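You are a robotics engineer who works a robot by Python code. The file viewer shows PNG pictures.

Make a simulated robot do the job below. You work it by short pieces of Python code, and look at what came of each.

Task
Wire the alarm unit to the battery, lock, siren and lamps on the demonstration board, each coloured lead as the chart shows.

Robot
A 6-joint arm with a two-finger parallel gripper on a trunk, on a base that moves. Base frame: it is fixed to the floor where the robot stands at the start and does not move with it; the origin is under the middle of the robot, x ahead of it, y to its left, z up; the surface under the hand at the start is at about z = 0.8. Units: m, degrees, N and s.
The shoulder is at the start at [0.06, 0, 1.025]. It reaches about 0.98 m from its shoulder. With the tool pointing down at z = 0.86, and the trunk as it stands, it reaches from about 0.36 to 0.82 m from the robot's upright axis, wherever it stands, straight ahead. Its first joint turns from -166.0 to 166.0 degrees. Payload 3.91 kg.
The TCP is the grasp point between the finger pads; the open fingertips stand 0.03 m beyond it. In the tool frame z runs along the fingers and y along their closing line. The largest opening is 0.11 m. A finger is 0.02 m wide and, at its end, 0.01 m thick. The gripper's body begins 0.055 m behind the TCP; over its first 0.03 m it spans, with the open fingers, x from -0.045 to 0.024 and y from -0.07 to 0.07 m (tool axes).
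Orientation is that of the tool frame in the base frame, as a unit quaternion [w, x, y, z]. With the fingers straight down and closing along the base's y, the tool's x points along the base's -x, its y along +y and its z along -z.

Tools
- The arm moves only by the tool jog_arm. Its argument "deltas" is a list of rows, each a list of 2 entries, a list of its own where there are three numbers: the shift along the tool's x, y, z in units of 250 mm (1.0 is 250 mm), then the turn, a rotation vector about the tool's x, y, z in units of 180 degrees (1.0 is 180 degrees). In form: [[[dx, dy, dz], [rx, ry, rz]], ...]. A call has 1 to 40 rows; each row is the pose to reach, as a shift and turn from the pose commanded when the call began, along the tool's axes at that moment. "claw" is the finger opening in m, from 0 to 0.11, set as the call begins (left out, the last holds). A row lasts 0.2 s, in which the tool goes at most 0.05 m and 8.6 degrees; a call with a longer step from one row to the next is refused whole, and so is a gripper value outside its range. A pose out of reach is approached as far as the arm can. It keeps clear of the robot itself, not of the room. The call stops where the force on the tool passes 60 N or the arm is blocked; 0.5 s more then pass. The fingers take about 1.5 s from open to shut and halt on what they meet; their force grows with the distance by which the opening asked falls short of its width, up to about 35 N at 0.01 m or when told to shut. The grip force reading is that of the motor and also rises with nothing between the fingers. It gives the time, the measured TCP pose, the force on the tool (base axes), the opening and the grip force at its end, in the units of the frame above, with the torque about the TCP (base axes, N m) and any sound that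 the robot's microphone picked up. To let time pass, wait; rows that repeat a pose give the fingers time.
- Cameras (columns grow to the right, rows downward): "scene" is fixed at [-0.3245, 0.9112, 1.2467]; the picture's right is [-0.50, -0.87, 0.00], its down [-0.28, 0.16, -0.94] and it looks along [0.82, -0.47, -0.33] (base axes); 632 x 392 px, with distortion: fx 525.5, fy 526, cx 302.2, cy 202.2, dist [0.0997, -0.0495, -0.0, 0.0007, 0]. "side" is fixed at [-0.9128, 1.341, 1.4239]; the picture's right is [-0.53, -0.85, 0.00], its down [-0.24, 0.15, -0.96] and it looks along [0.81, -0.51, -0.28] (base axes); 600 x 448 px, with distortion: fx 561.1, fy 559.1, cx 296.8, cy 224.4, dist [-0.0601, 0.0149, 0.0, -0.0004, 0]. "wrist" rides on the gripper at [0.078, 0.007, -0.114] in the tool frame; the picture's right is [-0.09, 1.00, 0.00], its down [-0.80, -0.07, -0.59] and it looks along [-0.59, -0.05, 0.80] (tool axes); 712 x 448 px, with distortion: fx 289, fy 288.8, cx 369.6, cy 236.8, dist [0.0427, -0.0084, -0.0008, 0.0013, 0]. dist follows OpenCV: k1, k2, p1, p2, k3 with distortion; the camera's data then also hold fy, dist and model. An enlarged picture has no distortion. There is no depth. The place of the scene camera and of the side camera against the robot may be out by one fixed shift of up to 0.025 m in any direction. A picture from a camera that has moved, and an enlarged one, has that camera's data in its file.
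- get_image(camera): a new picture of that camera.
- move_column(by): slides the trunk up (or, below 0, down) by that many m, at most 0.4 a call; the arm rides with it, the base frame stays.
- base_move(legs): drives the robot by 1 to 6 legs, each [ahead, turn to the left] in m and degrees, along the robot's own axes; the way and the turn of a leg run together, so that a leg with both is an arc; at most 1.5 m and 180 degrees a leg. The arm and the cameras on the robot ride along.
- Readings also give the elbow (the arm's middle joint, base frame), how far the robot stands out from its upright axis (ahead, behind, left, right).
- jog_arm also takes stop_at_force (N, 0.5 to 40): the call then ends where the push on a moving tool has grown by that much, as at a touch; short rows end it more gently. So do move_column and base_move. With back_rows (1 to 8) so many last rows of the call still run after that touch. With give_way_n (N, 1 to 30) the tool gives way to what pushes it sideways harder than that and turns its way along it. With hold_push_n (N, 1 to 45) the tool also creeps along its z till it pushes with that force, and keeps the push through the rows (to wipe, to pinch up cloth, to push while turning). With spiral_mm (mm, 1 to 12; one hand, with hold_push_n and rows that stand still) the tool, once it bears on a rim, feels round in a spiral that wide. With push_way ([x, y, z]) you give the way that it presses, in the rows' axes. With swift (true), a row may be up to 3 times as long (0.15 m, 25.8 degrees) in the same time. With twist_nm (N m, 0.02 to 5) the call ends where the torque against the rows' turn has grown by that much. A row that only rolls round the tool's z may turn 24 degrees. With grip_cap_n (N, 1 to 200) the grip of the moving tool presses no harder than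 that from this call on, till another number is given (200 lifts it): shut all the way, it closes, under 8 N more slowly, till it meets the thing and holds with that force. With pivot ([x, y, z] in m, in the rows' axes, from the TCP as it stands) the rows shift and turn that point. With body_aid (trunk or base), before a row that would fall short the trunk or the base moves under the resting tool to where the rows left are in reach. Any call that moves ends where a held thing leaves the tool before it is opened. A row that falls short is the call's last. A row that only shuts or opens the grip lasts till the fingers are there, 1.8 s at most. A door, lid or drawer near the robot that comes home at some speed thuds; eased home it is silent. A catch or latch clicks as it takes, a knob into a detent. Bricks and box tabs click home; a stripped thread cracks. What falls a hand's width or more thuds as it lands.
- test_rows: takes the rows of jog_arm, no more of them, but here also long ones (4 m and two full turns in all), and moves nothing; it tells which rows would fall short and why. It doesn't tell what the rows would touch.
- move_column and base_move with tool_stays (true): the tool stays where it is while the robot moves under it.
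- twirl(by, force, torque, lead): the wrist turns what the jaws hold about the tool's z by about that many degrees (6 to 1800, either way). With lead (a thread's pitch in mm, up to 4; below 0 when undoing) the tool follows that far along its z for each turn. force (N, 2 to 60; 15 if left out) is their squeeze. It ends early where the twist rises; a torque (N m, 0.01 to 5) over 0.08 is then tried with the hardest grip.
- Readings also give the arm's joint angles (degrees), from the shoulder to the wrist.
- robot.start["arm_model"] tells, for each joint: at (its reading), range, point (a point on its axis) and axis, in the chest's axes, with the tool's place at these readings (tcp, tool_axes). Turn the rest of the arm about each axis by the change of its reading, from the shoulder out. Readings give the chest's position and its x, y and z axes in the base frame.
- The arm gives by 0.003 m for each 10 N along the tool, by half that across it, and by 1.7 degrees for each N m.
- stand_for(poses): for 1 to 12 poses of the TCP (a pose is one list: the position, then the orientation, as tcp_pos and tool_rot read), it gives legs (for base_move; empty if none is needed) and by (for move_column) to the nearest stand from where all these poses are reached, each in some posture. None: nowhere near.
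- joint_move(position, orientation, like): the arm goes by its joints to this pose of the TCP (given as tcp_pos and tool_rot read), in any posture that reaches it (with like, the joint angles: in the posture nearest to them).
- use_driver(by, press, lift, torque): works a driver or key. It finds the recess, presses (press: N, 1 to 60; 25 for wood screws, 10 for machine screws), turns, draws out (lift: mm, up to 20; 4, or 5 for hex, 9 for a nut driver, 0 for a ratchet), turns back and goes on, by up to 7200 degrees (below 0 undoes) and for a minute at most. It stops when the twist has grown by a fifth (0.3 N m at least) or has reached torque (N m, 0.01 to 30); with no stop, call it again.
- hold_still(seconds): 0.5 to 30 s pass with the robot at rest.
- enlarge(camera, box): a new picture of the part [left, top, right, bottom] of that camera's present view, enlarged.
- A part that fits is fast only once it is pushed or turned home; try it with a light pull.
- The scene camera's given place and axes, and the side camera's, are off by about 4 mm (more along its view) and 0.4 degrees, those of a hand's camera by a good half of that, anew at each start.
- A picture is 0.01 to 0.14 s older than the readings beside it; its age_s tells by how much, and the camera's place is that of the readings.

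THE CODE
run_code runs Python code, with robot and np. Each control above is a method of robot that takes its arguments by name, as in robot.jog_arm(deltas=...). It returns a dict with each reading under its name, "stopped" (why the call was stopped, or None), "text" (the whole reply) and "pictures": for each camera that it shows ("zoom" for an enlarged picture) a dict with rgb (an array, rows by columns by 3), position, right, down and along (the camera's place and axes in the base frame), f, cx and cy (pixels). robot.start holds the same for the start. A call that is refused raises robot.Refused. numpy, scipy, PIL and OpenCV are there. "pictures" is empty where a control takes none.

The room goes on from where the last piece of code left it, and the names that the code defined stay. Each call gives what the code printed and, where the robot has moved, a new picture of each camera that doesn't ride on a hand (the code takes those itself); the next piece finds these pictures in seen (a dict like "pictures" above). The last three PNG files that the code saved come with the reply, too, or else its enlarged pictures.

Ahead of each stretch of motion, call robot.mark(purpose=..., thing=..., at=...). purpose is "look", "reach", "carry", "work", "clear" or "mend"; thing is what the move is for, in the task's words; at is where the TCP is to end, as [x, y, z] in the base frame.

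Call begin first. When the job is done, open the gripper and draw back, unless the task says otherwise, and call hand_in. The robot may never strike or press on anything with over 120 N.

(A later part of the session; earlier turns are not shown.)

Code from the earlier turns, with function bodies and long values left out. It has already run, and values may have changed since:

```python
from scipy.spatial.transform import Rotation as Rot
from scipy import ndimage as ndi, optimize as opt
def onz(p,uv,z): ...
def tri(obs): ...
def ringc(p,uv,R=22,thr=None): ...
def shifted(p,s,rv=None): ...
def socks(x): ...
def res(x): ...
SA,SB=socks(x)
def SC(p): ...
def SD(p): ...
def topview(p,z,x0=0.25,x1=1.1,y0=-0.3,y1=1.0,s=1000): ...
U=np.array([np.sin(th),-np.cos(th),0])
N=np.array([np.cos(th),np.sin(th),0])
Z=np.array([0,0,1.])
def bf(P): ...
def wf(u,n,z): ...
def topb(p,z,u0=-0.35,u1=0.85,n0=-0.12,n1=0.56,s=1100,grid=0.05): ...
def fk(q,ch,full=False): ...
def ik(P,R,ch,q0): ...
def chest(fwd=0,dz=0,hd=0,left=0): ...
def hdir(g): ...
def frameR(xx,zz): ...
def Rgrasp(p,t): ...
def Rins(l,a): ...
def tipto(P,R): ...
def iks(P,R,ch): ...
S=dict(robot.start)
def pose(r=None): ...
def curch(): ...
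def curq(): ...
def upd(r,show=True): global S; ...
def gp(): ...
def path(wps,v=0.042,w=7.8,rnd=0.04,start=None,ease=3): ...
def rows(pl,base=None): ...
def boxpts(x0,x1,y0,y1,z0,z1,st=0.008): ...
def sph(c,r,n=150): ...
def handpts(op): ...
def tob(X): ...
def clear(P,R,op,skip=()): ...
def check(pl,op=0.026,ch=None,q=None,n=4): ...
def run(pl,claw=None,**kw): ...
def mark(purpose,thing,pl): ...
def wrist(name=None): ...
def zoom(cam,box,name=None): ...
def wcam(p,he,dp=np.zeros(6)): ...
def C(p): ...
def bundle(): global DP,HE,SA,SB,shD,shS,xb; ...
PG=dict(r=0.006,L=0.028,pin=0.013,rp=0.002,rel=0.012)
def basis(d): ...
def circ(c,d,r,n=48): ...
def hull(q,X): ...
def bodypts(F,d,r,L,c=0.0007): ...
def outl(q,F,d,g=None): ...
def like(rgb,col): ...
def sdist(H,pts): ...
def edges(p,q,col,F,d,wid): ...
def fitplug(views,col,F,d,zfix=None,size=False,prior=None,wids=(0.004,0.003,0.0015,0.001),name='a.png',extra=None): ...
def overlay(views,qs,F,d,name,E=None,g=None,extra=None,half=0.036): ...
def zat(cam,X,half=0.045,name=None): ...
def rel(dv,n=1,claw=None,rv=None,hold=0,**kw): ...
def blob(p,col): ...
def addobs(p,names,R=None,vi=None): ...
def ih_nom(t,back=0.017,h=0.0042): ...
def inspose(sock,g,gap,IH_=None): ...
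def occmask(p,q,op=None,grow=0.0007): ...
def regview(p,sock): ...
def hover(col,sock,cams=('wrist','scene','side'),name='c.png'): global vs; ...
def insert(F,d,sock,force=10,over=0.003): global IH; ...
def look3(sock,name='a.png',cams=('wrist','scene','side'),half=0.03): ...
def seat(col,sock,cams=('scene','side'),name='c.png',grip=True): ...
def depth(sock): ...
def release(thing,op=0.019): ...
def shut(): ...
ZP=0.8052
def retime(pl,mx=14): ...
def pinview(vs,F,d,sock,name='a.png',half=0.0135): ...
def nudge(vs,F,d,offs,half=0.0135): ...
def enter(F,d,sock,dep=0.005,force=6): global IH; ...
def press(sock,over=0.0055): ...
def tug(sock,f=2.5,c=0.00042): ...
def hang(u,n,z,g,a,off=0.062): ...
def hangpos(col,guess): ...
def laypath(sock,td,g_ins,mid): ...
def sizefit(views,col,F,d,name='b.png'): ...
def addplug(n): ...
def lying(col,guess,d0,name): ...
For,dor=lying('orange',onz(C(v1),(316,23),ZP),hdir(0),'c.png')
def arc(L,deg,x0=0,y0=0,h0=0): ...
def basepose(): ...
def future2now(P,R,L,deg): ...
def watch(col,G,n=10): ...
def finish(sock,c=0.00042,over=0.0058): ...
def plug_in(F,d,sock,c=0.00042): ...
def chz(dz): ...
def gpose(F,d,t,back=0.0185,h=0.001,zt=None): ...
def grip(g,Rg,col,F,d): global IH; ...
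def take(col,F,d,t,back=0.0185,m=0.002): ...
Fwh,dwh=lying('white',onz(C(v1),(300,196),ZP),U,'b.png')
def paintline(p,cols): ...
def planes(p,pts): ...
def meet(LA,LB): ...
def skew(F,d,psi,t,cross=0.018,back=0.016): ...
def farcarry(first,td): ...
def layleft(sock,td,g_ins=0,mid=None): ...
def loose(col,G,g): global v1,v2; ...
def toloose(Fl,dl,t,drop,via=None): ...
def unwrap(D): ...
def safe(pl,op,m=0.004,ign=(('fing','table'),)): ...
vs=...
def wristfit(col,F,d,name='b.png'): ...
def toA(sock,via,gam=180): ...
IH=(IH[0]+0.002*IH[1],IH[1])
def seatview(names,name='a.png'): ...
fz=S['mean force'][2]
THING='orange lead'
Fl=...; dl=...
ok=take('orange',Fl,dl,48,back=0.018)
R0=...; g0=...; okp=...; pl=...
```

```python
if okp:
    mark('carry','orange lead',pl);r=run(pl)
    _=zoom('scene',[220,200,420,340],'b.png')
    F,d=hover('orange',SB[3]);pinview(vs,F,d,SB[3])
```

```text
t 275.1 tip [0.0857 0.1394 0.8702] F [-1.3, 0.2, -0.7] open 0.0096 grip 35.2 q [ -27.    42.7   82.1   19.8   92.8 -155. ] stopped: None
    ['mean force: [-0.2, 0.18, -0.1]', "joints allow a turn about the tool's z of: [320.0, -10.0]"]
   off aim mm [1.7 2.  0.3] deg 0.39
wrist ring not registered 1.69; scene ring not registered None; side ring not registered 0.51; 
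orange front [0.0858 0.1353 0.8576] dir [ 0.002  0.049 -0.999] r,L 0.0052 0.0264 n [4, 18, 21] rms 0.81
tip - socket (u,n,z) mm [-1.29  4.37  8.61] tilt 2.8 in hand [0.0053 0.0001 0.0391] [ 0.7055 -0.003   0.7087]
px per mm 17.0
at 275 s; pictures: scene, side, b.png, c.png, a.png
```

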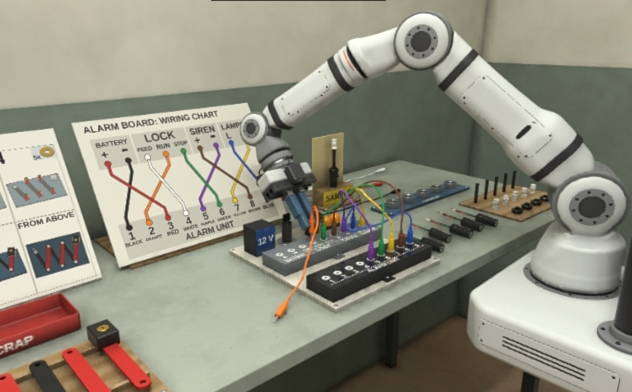

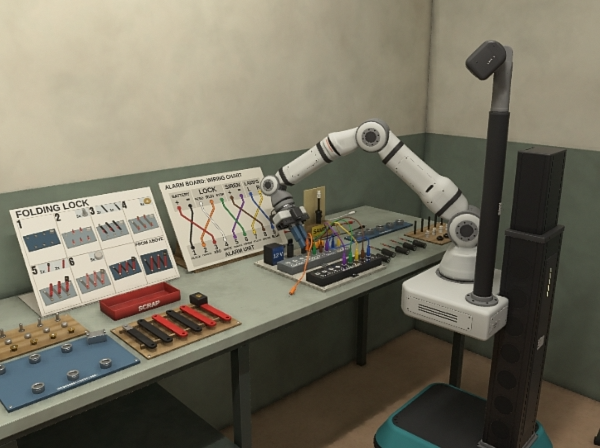

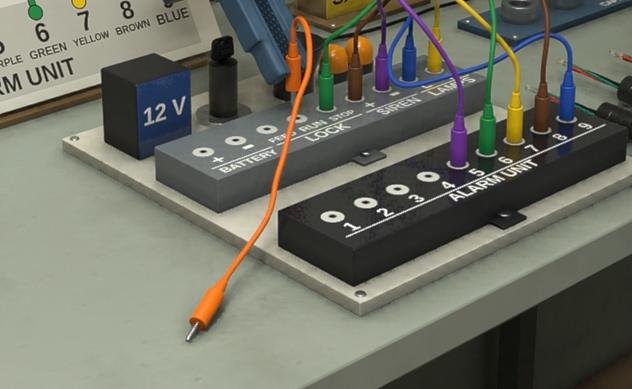

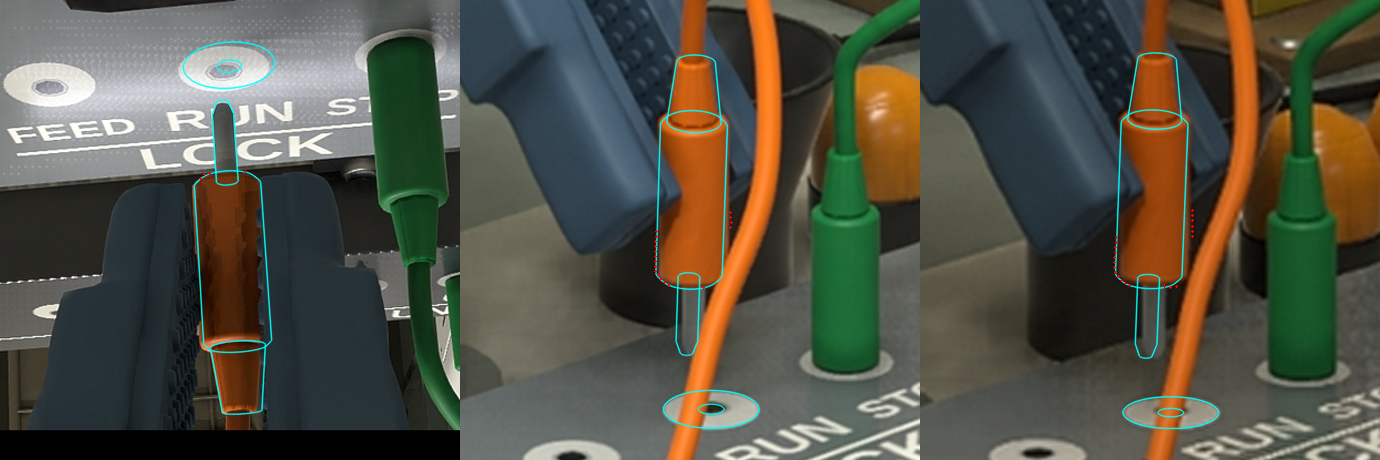

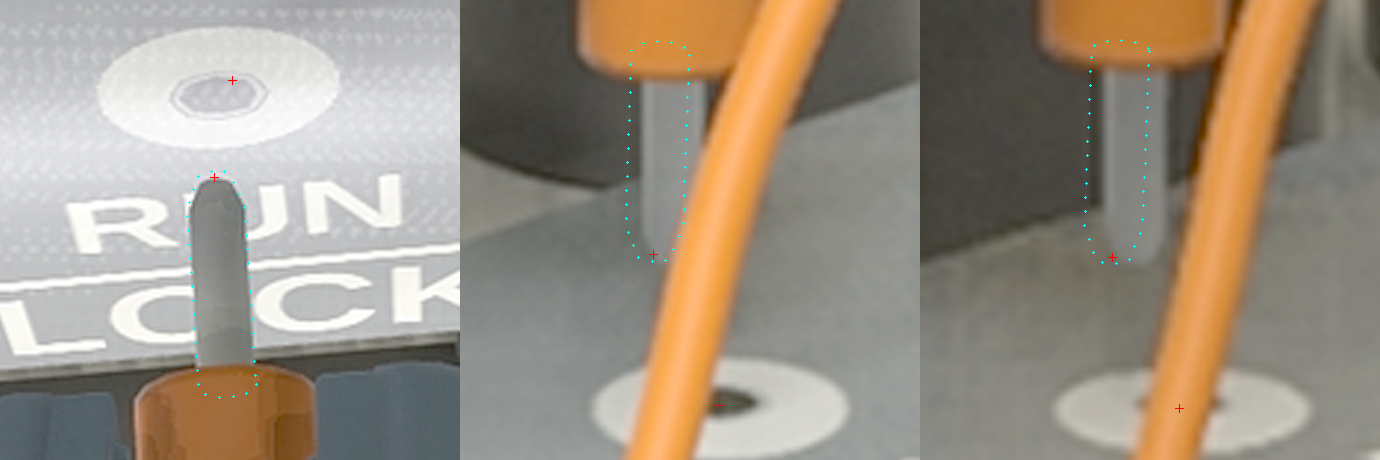

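```python
def upright(F,d):
    T=F+d*PG['pin'];dn=pose()[1]@IH[1];return T-dn*PG['pin'],dn
F=nudge(vs,F,d,[(14,1),(19,0),(21,0)]);F,d=upright(F,d)
def finish(sock,c=0.00042,over=0.0065):
    r=press(sock,over);snap='snap' in r['text']
    if r['stopped'] is None and S['mean force'][2]<10.5:
        r=rel(-c*(13-S['mean force'][2])*Z,hold=2);snap=snap or 'snap' in r['text'];depth(sock)
    P,R=pose();z0=(P+R@IH[0]-sock)[2]
    if r['stopped'] is not None or z0>0.0015: print('CHECK');return False
    tug(sock,2.3,c);P,R=pose();z1=(P+R@IH[0]-sock)[2]
    print('snap',snap,'moved under pull mm %.2f'%((z1-z0)*1e3));return z1-z0<0.0012 and snap
ok=plug_in(F,d,SB[3],c=0.00042);seatview(['B4','B5','B6','B7'],'c.png')
Fl,dl=loose('orange',wf(-0.11,0.0,ZP),125)
```

```text
tip - socket [-0.41  3.7   8.52]
t 276.4 tip [0.0867 0.1354 0.8587] F [-0.3, -1.2, 2.1] open 0.0096 grip 34.8 q [ -27.1   43.1   83.3   19.9   91.3 -155.4] stopped: None
    ["joints allow a turn about the tool's z of: [320.0, -10.0]"]
   front - socket mm [ 0.58 -0.3  10.02]
t 277.8 tip [0.0874 0.1355 0.8477] F [1.0, -1.5, 13.9] open 0.0096 grip 34.9 q [ -27.1   44.3   83.2   20.    90.7 -155.9] stopped: None
    ['mean force: [1.72, -1.03, 14.02]', "joints allow a turn about the tool's z of: [320.0, -10.0]", 'heard: snap']
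   front - socket mm [ 1.19 -0.33 -0.94]
t 278.7 tip [0.0875 0.1352 0.8479] F [1.9, -2.0, -2.8] open 0.0096 grip 34.8 q [ -27.2   43.7   83.8   19.7   90.  -155.6] stopped: None
    ['mean force: [2.27, -1.69, -3.66]', "joints allow a turn about the tool's z of: [320.0, -10.0]"]
   front - socket mm [ 1.4  -0.41 -0.8 ]
snap True moved under pull mm 0.14
[-0.0943  0.0049  0.806 ]
orange front [-0.1129 -0.004   0.8053] dir [-0.924 -0.213 -0.317] r,L 0.0052 0.0264 n [71, 68] rms 0.80
at 279 s; pictures: scene, side, c.png, a.png, b.png
```

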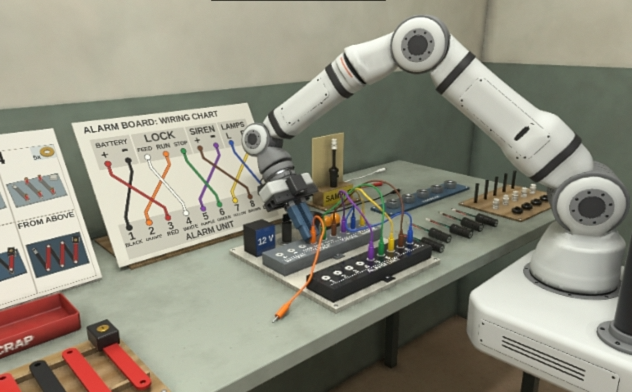

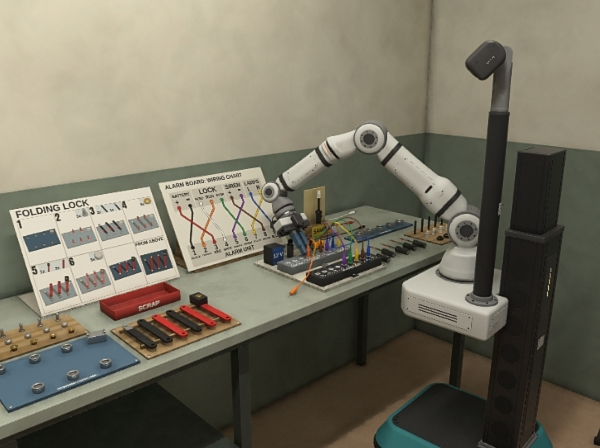

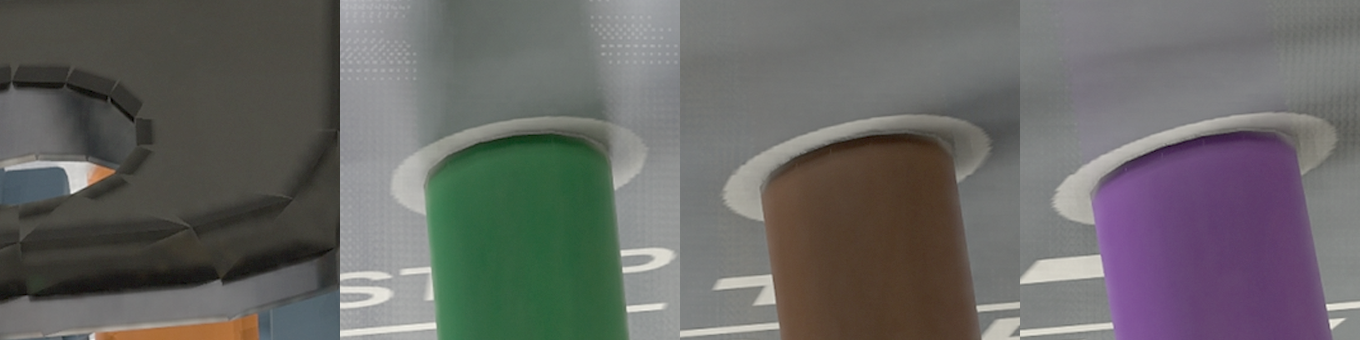

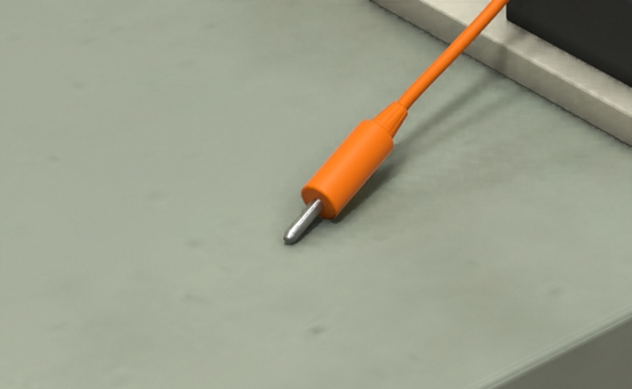

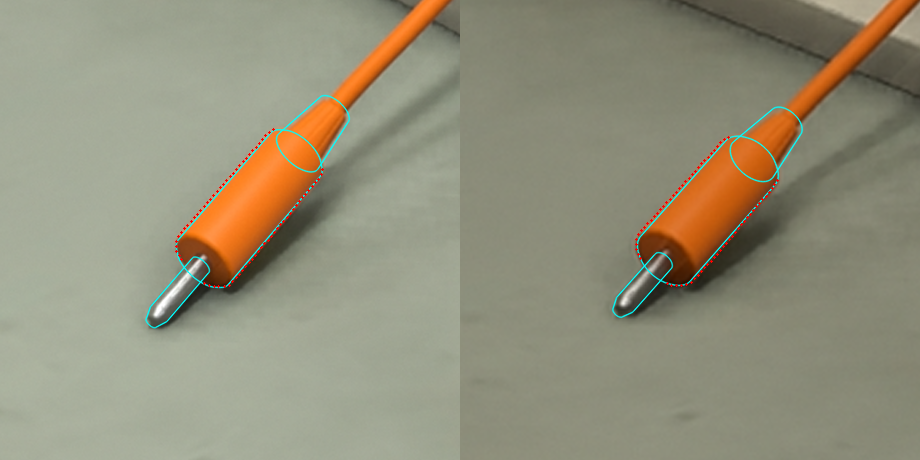

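```python
addplug('B4');release('orange lead',0.017)
pl=toloose(Fl,dl,47,0);pl+=[pl[-1]]*2
g,Rg=gpose(Fl,dl,47);print([(round(float(d),4),a,b) for d,a,b in sorted(clear(tipto(g,Rg),Rg,0.02))[:5]])
if safe(pl,0.017,m=0.001):
    mark('reach','orange lead',pl);r=run(pl,claw=0.018)
    vs=[zat('wrist',Fl,0.04),zat('scene',Fl,0.04),zat('side',Fl,0.04)]
    for v in vs: v['occ']=occmask(v,C(v))
    Fl,dl=fitplug(vs,'orange',Fl,dl,name='c.png')
    seat('orange',SB[3],name='b.png',grip=False)
```

```text
t 279.9 tip [0.0873 0.1355 0.8476] F [0.5, 0.5, -0.2] open 0.0164 grip 0.1 q [ -27.2   43.9   83.6   19.7   90.1 -155.7] stopped: None
    ['mean force: [-0.11, -0.2, 0.31]', "joints allow a turn about the tool's z of: [320.0, -10.0]"]
[(0.005, 'fing', 'table'), (0.027, 'body', 'blkA'), (0.0444, 'fing', 'blkA'), (0.0456, 'fing', 'board'), (0.053, 'body', 'blkB')]
41 rows; ik err 0.0000 qmin [ -54.   22.   78.   -0.   29. -156.] qmax [-27.  44. 113.  46.  94. 115.] maxstep [ 2.  4.  5. 11.  8. 11.] margin 16
   clear [(('fing', 'B4'), 0.0032), (('fing', 'B5'), 0.0053), (('fing', 'blkB'), 0.0138), (('fing', 'key'), 0.0213), (('body', 'key'), 0.0228), (('fing', 'horn'), 0.0239)]
t 288.8 tip [-0.101  -0.0008  0.8454] F [0.0, -0.6, 0.2] open 0.0174 grip 0.1 q [-52.3  25.4 112.9  45.8  29.3  94.6] stopped: None
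    ['mean force: [0.09, 0.31, 0.08]', "joints allow a turn about the tool's z of: [80.0, -260.0]"]
   off aim mm [0.5 0.1 2.9] deg 0.57
orange front [-0.1123 -0.0036  0.8049] dir [-0.922 -0.221 -0.319] r,L 0.0052 0.0264 n [71, 71, 69] rms 0.87
orange front [0.0874 0.1313 0.8354] dir [-0.005  0.003 -1.   ] r,L 0.0052 0.0264 n [0, 9] rms 0.29
gap mm -0.53
at 289 s; pictures: scene, side, c.png, b.png
```

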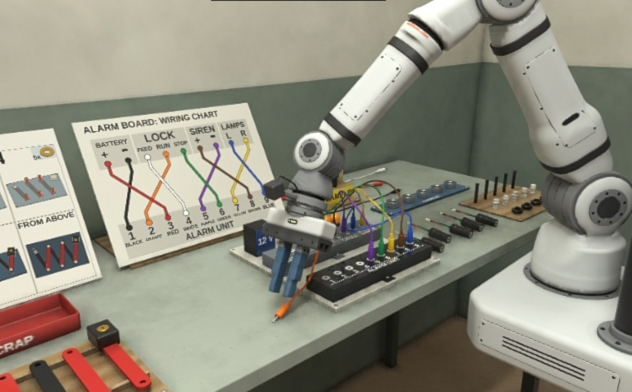

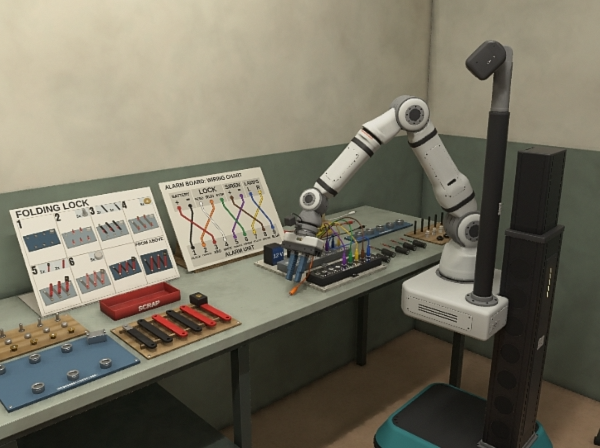

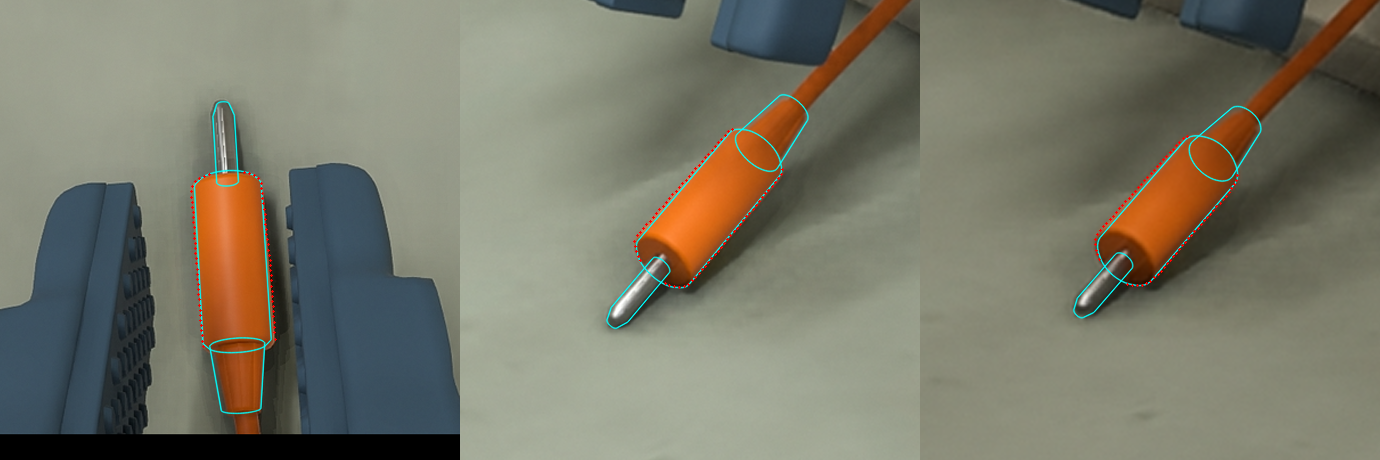

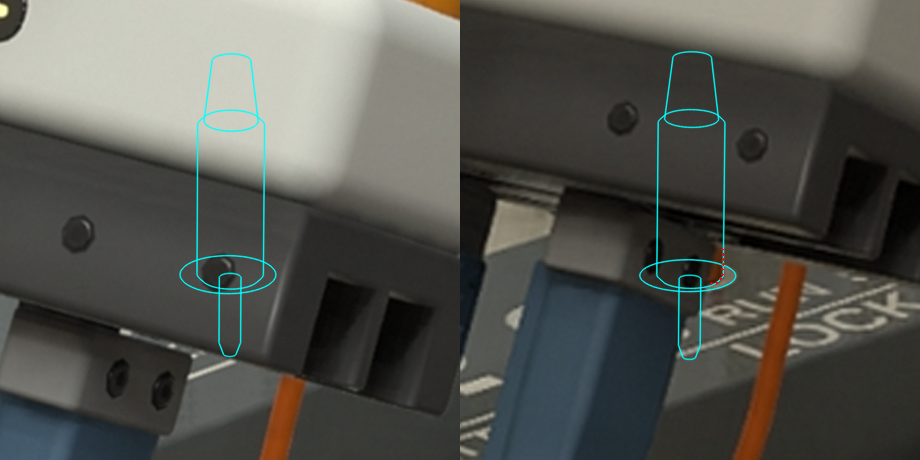

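```python
ok=take('orange',Fl,dl,47,back=0.0185)
if ok:
    g0,R0=gp();gh,Rh=inspose(SA[1],180,0.008)
    pl=retime(path([(g0+0.04*Z+0.01*U,R0),(wf(-0.03,0.005,0.94),Rins(hdir(140),3)),(gh+0.065*Z-0.008*N,Rins(hdir(176),34)),(gh+0.015*Z,Rh),(gh,Rh)],v=0.028,rnd=0.03));pl+=[pl[-1]]*2
    print([round(float(np.linalg.norm(P+0.027*R[:,2]-SB[3]-0.036*Z)),3) for P,R in pl])
    okp=safe(pl,0.01)
```

```text
5 rows; ik err 0.0000 qmin [-52.  25. 113.  46.  27.  88.] qmax [-52.  29. 114.  51.  29.  95.] maxstep [0. 1. 0. 2. 1. 2.] margin 33
   clear [(('fing', 'table'), 0.005), (('body', 'blkA'), 0.0272), (('fing', 'blkA'), 0.0442), (('fing', 'board'), 0.0453), (('body', 'blkB'), 0.053), (('body', 'board'), 0.0542)]
t 290.1 tip [-0.1012 -0.002   0.8107] F [0.6, 0.4, 1.0] open 0.0174 grip 0.0 q [-52.5  28.7 114.2  52.3  26.2  87.4] stopped: None
    ["joints allow a turn about the tool's z of: [80.0, -260.0]"]
   off aim mm [-1.4  0.5 -1.8] deg 0.11
   correct mm [ 1.4 -0.5  1.4]
t 290.9 tip [-0.0993 -0.0006  0.8117] F [-0.6, -0.1, 0.9] open 0.0091 grip 34.7 q [-52.3  28.6 114.2  52.   26.4  87.5] stopped: None
    ['mean force: [0.13, -0.09, -0.15]', "joints allow a turn about the tool's z of: [80.0, -260.0]"]
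   corner z 0.8043 in hand (array([0.008 , 0.    , 0.0388]), array([0.6807, 0.    , 0.7326]))
[0.232, 0.226, 0.215, 0.207, 0.2, 0.194, 0.189, 0.186, 0.183, 0.179, 0.175, 0.172, 0.169, 0.166, 0.159, 0.149, 0.145, 0.145, 0.145, 0.145]
20 rows; ik err 0.0000 qmin [-74.  10. 102. -67.  26.  88.] qmax [-52.  29. 130.  52.  60. 131.] maxstep [ 2.  3.  5. 11.  5. 10.] margin 17
   clear [(('fing', 'table'), 0.0131), (('fing', 'blkA'), 0.026), (('body', 'blkA'), 0.0352), (('fing', 'board'), 0.0477), (('body', 'blkB'), 0.0568), (('body', 'board'), 0.0622)]
at 291 s; pictures: scene, side, c.png
```

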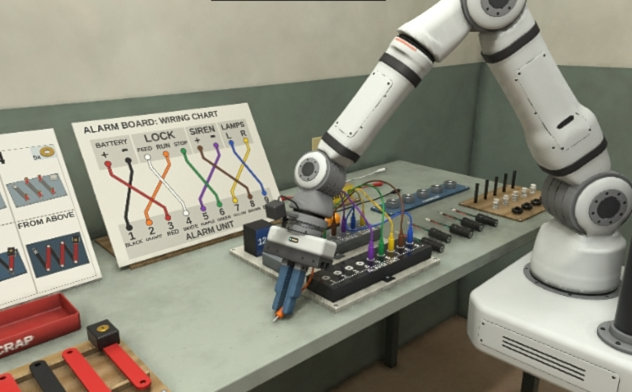

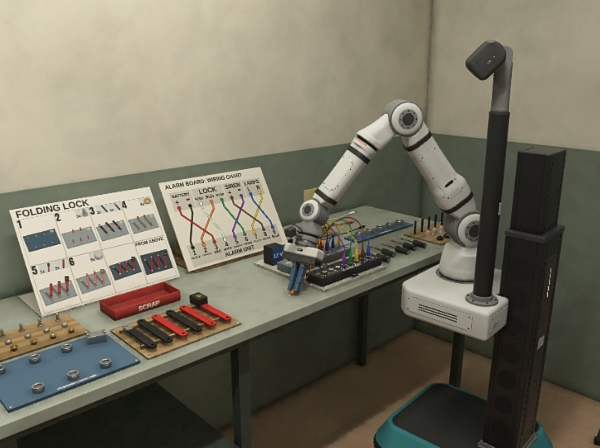

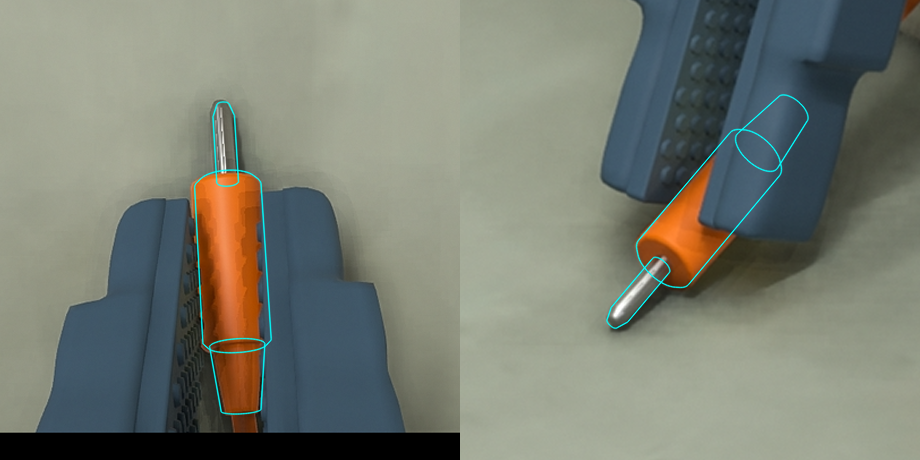

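```python
if okp:
    mark('carry','orange lead',pl);r=run(pl)
    _=zoom('scene',[240,170,440,310],'b.png')
    F,d=hover('orange',SA[1]);pinview(vs,F,d,SA[1])
```

```text
t 295.2 tip [ 0.0275 -0.0009  0.87  ] F [-0.8, 0.2, -0.1] open 0.0093 grip 34.6 q [-73.8  16.4 129.7 -66.5  46.5 131.2] stopped: None
    ['mean force: [-0.07, 0.16, 0.03]', "joints allow a turn about the tool's z of: [40.0, -300.0]"]
   off aim mm [-0.4  1.7 -1. ] deg 0.09
wrist ring shift mm [ 0.6 -0.8] area 0.98; scene ring shift mm [-0.2  0. ] area 1.00; side ring shift mm [-0.1 -0.1] area 0.99; 
orange front [0.0282 0.     0.8574] dir [ 0.002 -0.018 -1.   ] r,L 0.0052 0.0264 n [8, 8, 6] rms 0.39
tip - socket (u,n,z) mm [-1.03 -1.49  8.44] tilt 1.1 in hand [ 0.0079 -0.0007  0.0369] [ 0.6942 -0.0005  0.7198]
px per mm 17.0
at 295 s; pictures: scene, side, b.png, c.png, a.png
```

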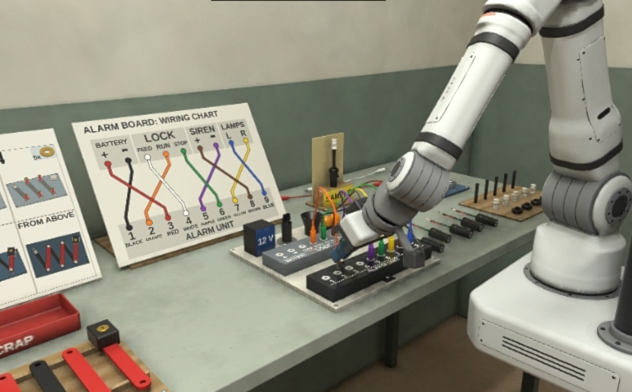

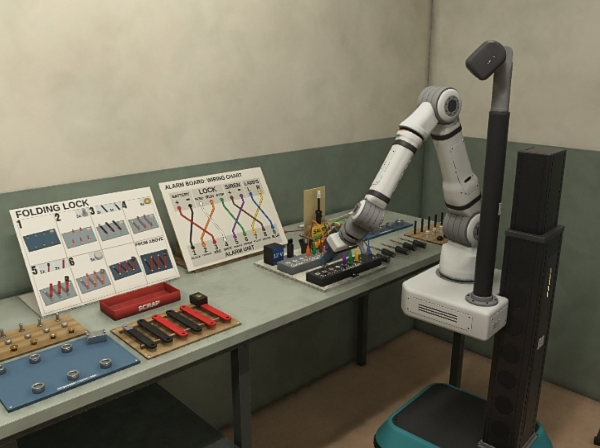

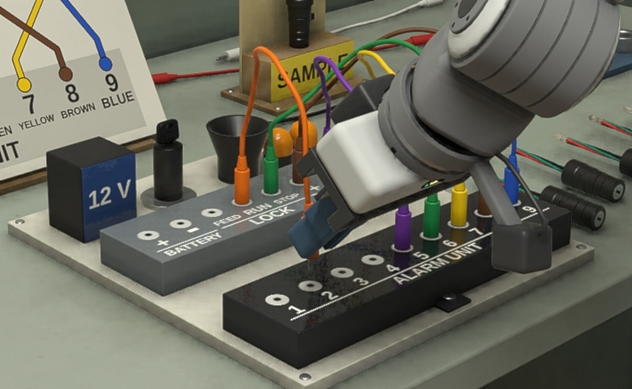

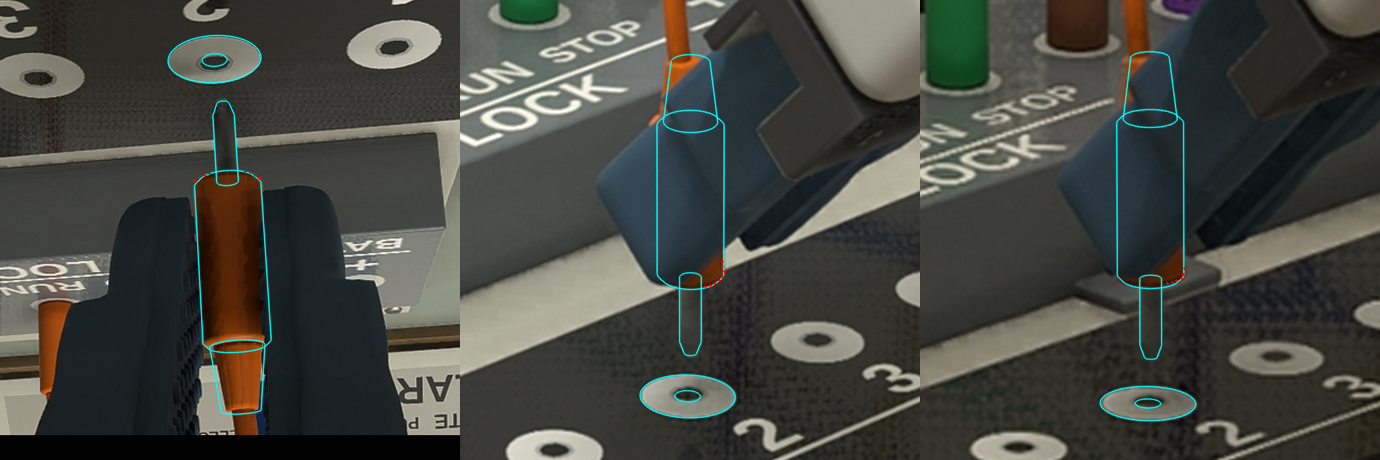

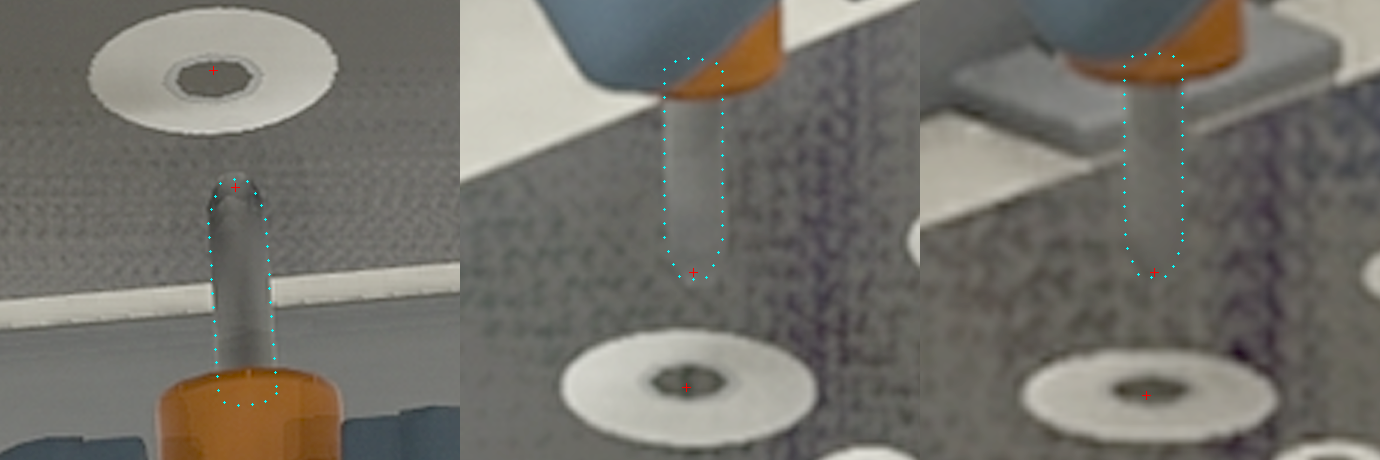

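```python
F=nudge(vs,F,d,[(0,-5),(-1,5),(-1,3)]);T=F+d*PG['pin']
d=0.01*U-0.078*N-Z;d/=np.linalg.norm(d);F=T-d*PG['pin']
def right_it(F,d,sock,gap=0.004):
    global IH
    P,R=pose();IH=(R.T@(F-P),R.T@d);ax=np.cross(d,-Z);Rn=Rot.from_rotvec(ax).as_matrix()@R
    Pn=sock+Z*(gap+PG['pin'])-Rn@IH[0]
    pl=path([(Pn+0.027*Rn[:,2],Rn)],v=0.004,w=2.5,ease=1);pl+=[pl[-1]]*2
    mark('carry',THING,pl);return run(pl)
right_it(F,d,SA[1],0.005)
F,d=hover('orange',SA[1]);pinview(vs,F,d,SA[1])
```

```text
t 296.3 tip [ 0.0294 -0.0018  0.8675] F [-1.0, -0.4, -1.7] open 0.0093 grip 34.7 q [-75.7  17.9 131.1 -72.3  49.3 138.8] stopped: None
    ['mean force: [-0.28, -0.21, -0.18]', "joints allow a turn about the tool's z of: [30.0, -310.0]"]
   off aim mm [-0.2 -0.5  0.8] deg 0.16
wrist ring shift mm [-0.6 -0.9] area 0.98; scene ring shift mm [-0.2  0.1] area 1.00; side ring shift mm [-0.1 -0.1] area 0.98; 
orange front [0.0289 0.0003 0.8549] dir [-0.007 -0.004 -1.   ] r,L 0.0052 0.0264 n [8, 7, 7] rms 0.20
tip - socket (u,n,z) mm [-0.46 -0.97  5.9 ] tilt 0.4 in hand [0.0079 0.0004 0.0371] [ 0.7373 -0.0002  0.6756]
px per mm 17.0
at 296 s; pictures: scene, side, c.png, a.png
```

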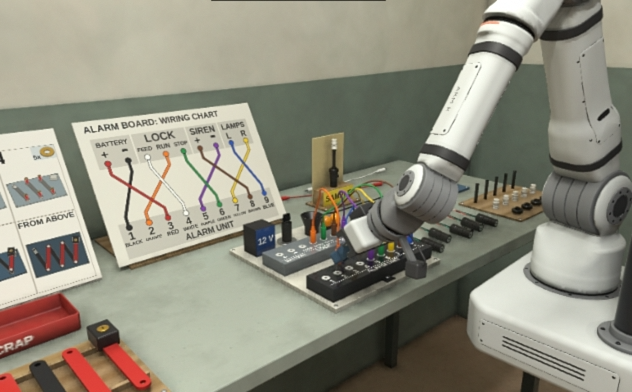

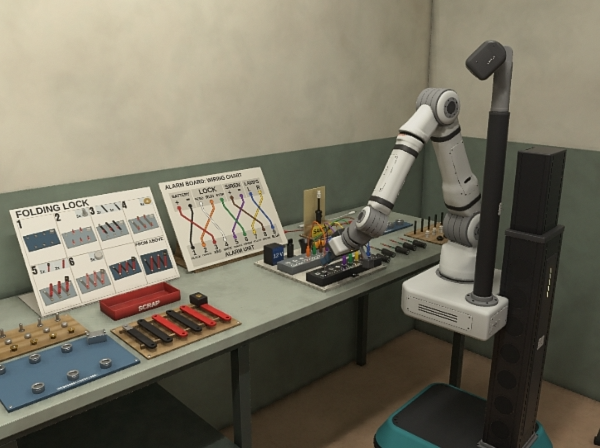

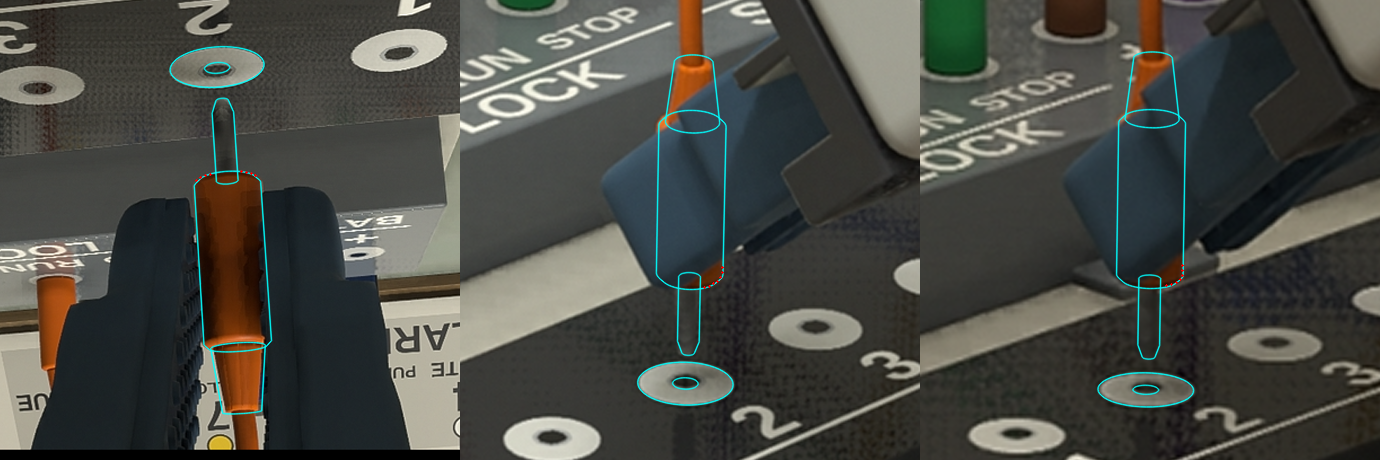

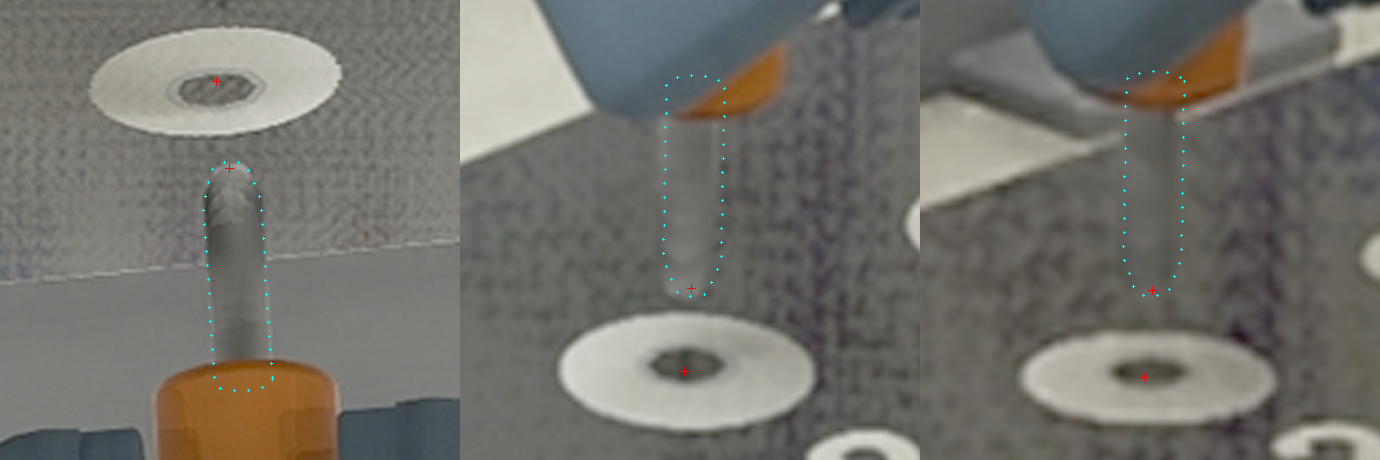

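```python
F=nudge(vs,F,d,[(0,0),(-5,0),(-5,0)])
ok=plug_in(F,d,SA[1],c=0.00040);seatview(['A2','A5','A6','A7'],'c.png')
_l=like
def like(rgb,col):
    if col=='white':
        a=rgb.astype(float);g=ndi.gaussian_filter(a.mean(2),0.7);bg=np.median(g);hi=np.percentile(g,99)
        red=ndi.gaussian_filter((a[...,0]-a[...,1])/(a.sum(2)+10),1.0);rb=np.median(red)
        return np.clip(np.maximum((g-bg-0.18*(hi-bg))/(0.25*(hi-bg)+1),0),0,1)
    return _l(rgb,col)
Fwh,dwh=lying('white',Fwh-0.013*dwh,dwh,'a.png')
for psi in (0,8,12):
    F2,d2=skew(Fwh,dwh,psi,50);g,Rg=gpose(F2,d2,50,back=0.018)
    print(psi,iks(tipto(g,Rg),Rg,curch()),[(round(float(d),4),a,b) for d,a,b in sorted(clear(tipto(g,Rg),Rg,0.024))[:5]])
```

```text
tip - socket [-0.45 -0.56  5.75]
t 297.5 tip [ 0.0308 -0.0025  0.8601] F [0.3, 0.6, 2.9] open 0.0093 grip 34.8 q [-75.7  19.  131.5 -73.6  48.9 140.8] stopped: None
    ["joints allow a turn about the tool's z of: [30.0, -310.0]"]
   front - socket mm [ 1.06 -1.24 11.42]
t 298.8 tip [ 0.0302 -0.001   0.8489] F [0.4, 0.8, 20.3] open 0.0093 grip 35.1 q [-76.   20.9 131.8 -76.   49.1 144.2] stopped: None
    ['mean force: [-0.45, 0.74, 20.06]', "joints allow a turn about the tool's z of: [20.0, -310.0]", 'heard: snap']
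   front - socket mm [0.39 0.47 0.18]
t 299.7 tip [ 0.0296 -0.0011  0.8498] F [-1.8, 2.1, -3.2] open 0.0093 grip 34.5 q [-75.5  20.2 131.8 -74.9  48.1 142.6] stopped: None
    ['mean force: [-1.11, 2.0, -1.93]', "joints allow a turn about the tool's z of: [30.0, -310.0]"]
   front - socket mm [-0.12  0.12  1.07]
snap True moved under pull mm 0.90
white front [0.7066 0.4776 0.8052] dir [ 1.     0.012 -0.   ] r,L 0.0052 0.0264 n [43, 66] rms 1.12
0 (array([ 13.,  65.,  52., -56.,  66., -74.]), 49) [(0.0005, 'fing', 'table'), (0.0111, 'body', 'wall'), (0.0134, 'flange', 'wall'), (0.0283, 'body', 'table'), (0.0417, 'fing', 'wall')]
8 (array([ 13.,  60.,  61., -60.,  58., -74.]), 57) [(0.0005, 'fing', 'table'), (0.0176, 'body', 'wall'), (0.0283, 'body', 'table'), (0.0374, 'flange', 'wall'), (0.0416, 'flange', 'sampleP')]
12 (array([ 13.,  58.,  65., -62.,  53., -74.]), 60) [(0.0005, 'fing', 'table'), (0.0213, 'body', 'wall'), (0.0283, 'body', 'table'), (0.0371, 'flange', 'sampleP'), (0.0444, 'fing', 'wall')]
at 300 s; pictures: scene, side, c.png, a.png
```

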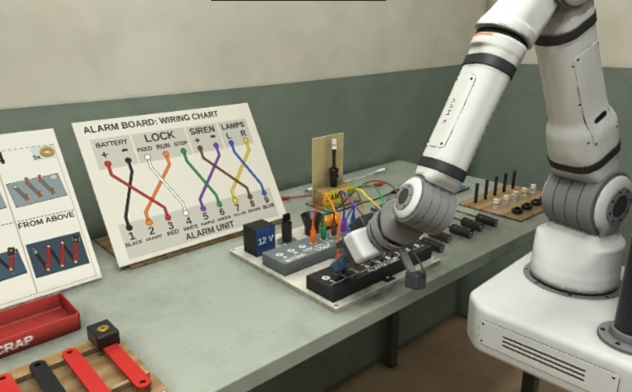

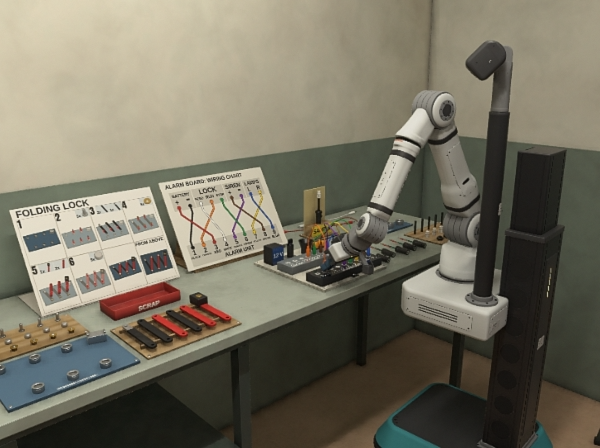

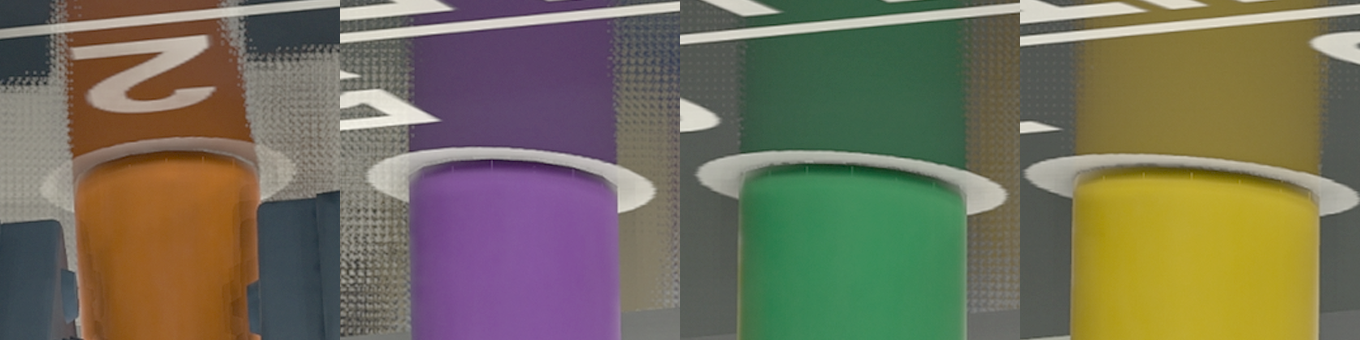

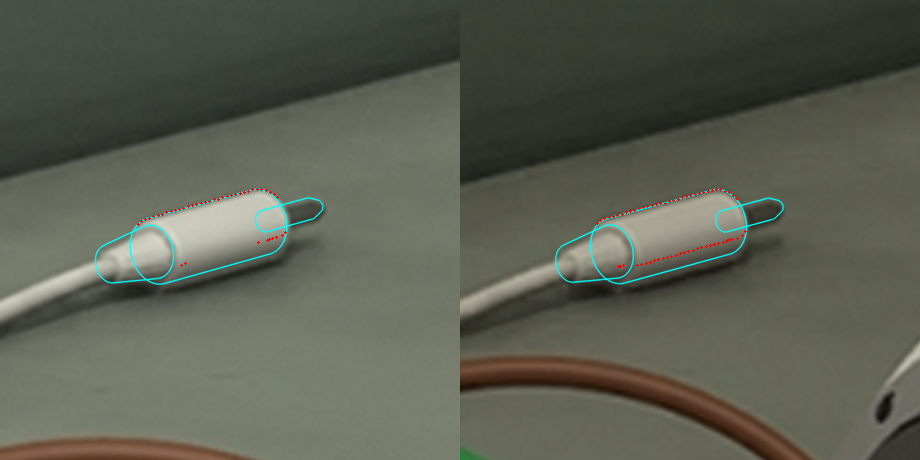

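```python
addplug('A2');release('orange lead',0.017);THING='white lead'
def tofar(pre,Rg,d2,via):
    g0,R0=gp();b=bf(g0)
    pl=retime(path([(g0-0.04*R0[:,2],R0),(wf(b[0],-0.045,1.0),Rins(hdir(180),25)),(wf(b[0]+0.08,0.05,1.08),Rins(hdir(-160),8)),(wf(0.36,0.20,1.08),Rins(hdir(-110),0)),via,(pre,Rg)],rnd=0.05));return pl+[pl[-1]]*2
F2,d2=skew(Fwh,dwh,8,50);g,Rg=gpose(F2,d2,50,back=0.018)
pl=tofar(g+0.03*Z,Rg,d2,(g+0.13*Z-0.04*N,Rgrasp(d2,38)))
if safe(pl,0.017,m=0.001):
    mark('reach','white lead',pl);r=run(pl,claw=0.024)
    Fl,dl=wristfit('white',Fwh,dwh,'c.png');wrist('a.png')
```

```text
t 300.5 tip [ 0.0316 -0.0018  0.8499] F [0.2, -0.4, -0.2] open 0.0173 grip 0.1 q [-75.4  20.  132.  -74.9  48.1 142.5] stopped: None
    ['mean force: [-0.97, 1.38, -1.23]', "joints allow a turn about the tool's z of: [30.0, -310.0]"]
40 rows; ik err 0.0000 qmin [-79.  -4.  61. -75.  48. -93.] qmax [ 16.  58. 132.   1.  78. 142.] maxstep [ 6.  5.  5.  7.  3. 14.] margin 15
   clear [(('fing', 'A2'), 0.0006), (('fing', 'blkA'), 0.0141), (('body', 'wall'), 0.0176), (('fing', 'table'), 0.0305), (('flange', 'wall'), 0.0374), (('fing', 'board'), 0.0411)]
NOT SAFE 0.0006363067228224301
at 301 s; pictures: scene, side
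```

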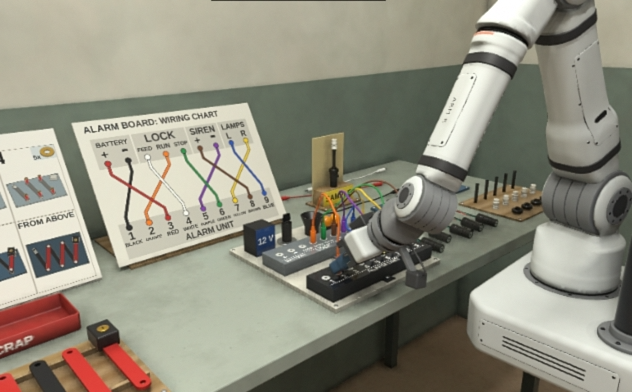

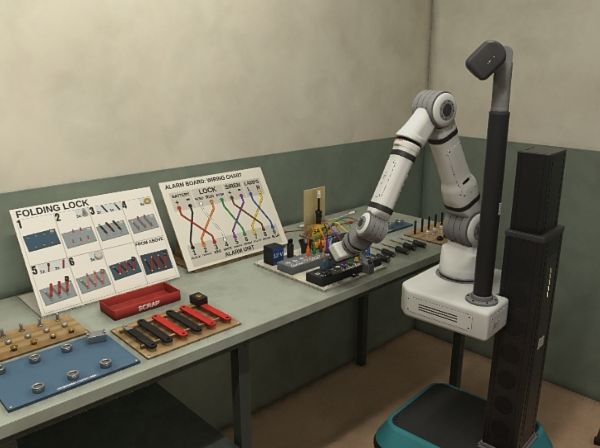

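```python
if safe(pl,0.024,m=0.001):
    mark('reach','white lead',pl);r=run(pl,claw=0.024)
    Fl,dl=wristfit('white',Fwh,dwh,'c.png');wrist('a.png')
```

```text
40 rows; ik err 0.0000 qmin [-79.  -4.  61. -75.  48. -93.] qmax [ 16.  58. 132.   1.  78. 142.] maxstep [ 6.  5.  5.  7.  3. 14.] margin 15
   clear [(('fing', 'A2'), 0.0041), (('fing', 'blkA'), 0.0141), (('body', 'wall'), 0.0176), (('fing', 'table'), 0.0305), (('flange', 'wall'), 0.0374), (('fing', 'board'), 0.0411)]
t 308.8 tip [0.6919 0.4779 0.8425] F [0.6, -0.5, -0.2] open 0.0237 grip 0.1 q [ 13.   57.5  61.3 -58.3  58.8 -76.4] stopped: None
    ['mean force: [0.06, -0.23, -0.08]', "joints allow a turn about the tool's z of: [240.0, -90.0]"]
   off aim mm [-0.3  0.7  2.5] deg 0.30
white front [0.7048 0.474  0.8052] dir [ 1.     0.017 -0.   ] r,L 0.0052 0.0264 n [70] rms 0.31
at 309 s; pictures: scene, side, c.png, a.png
```

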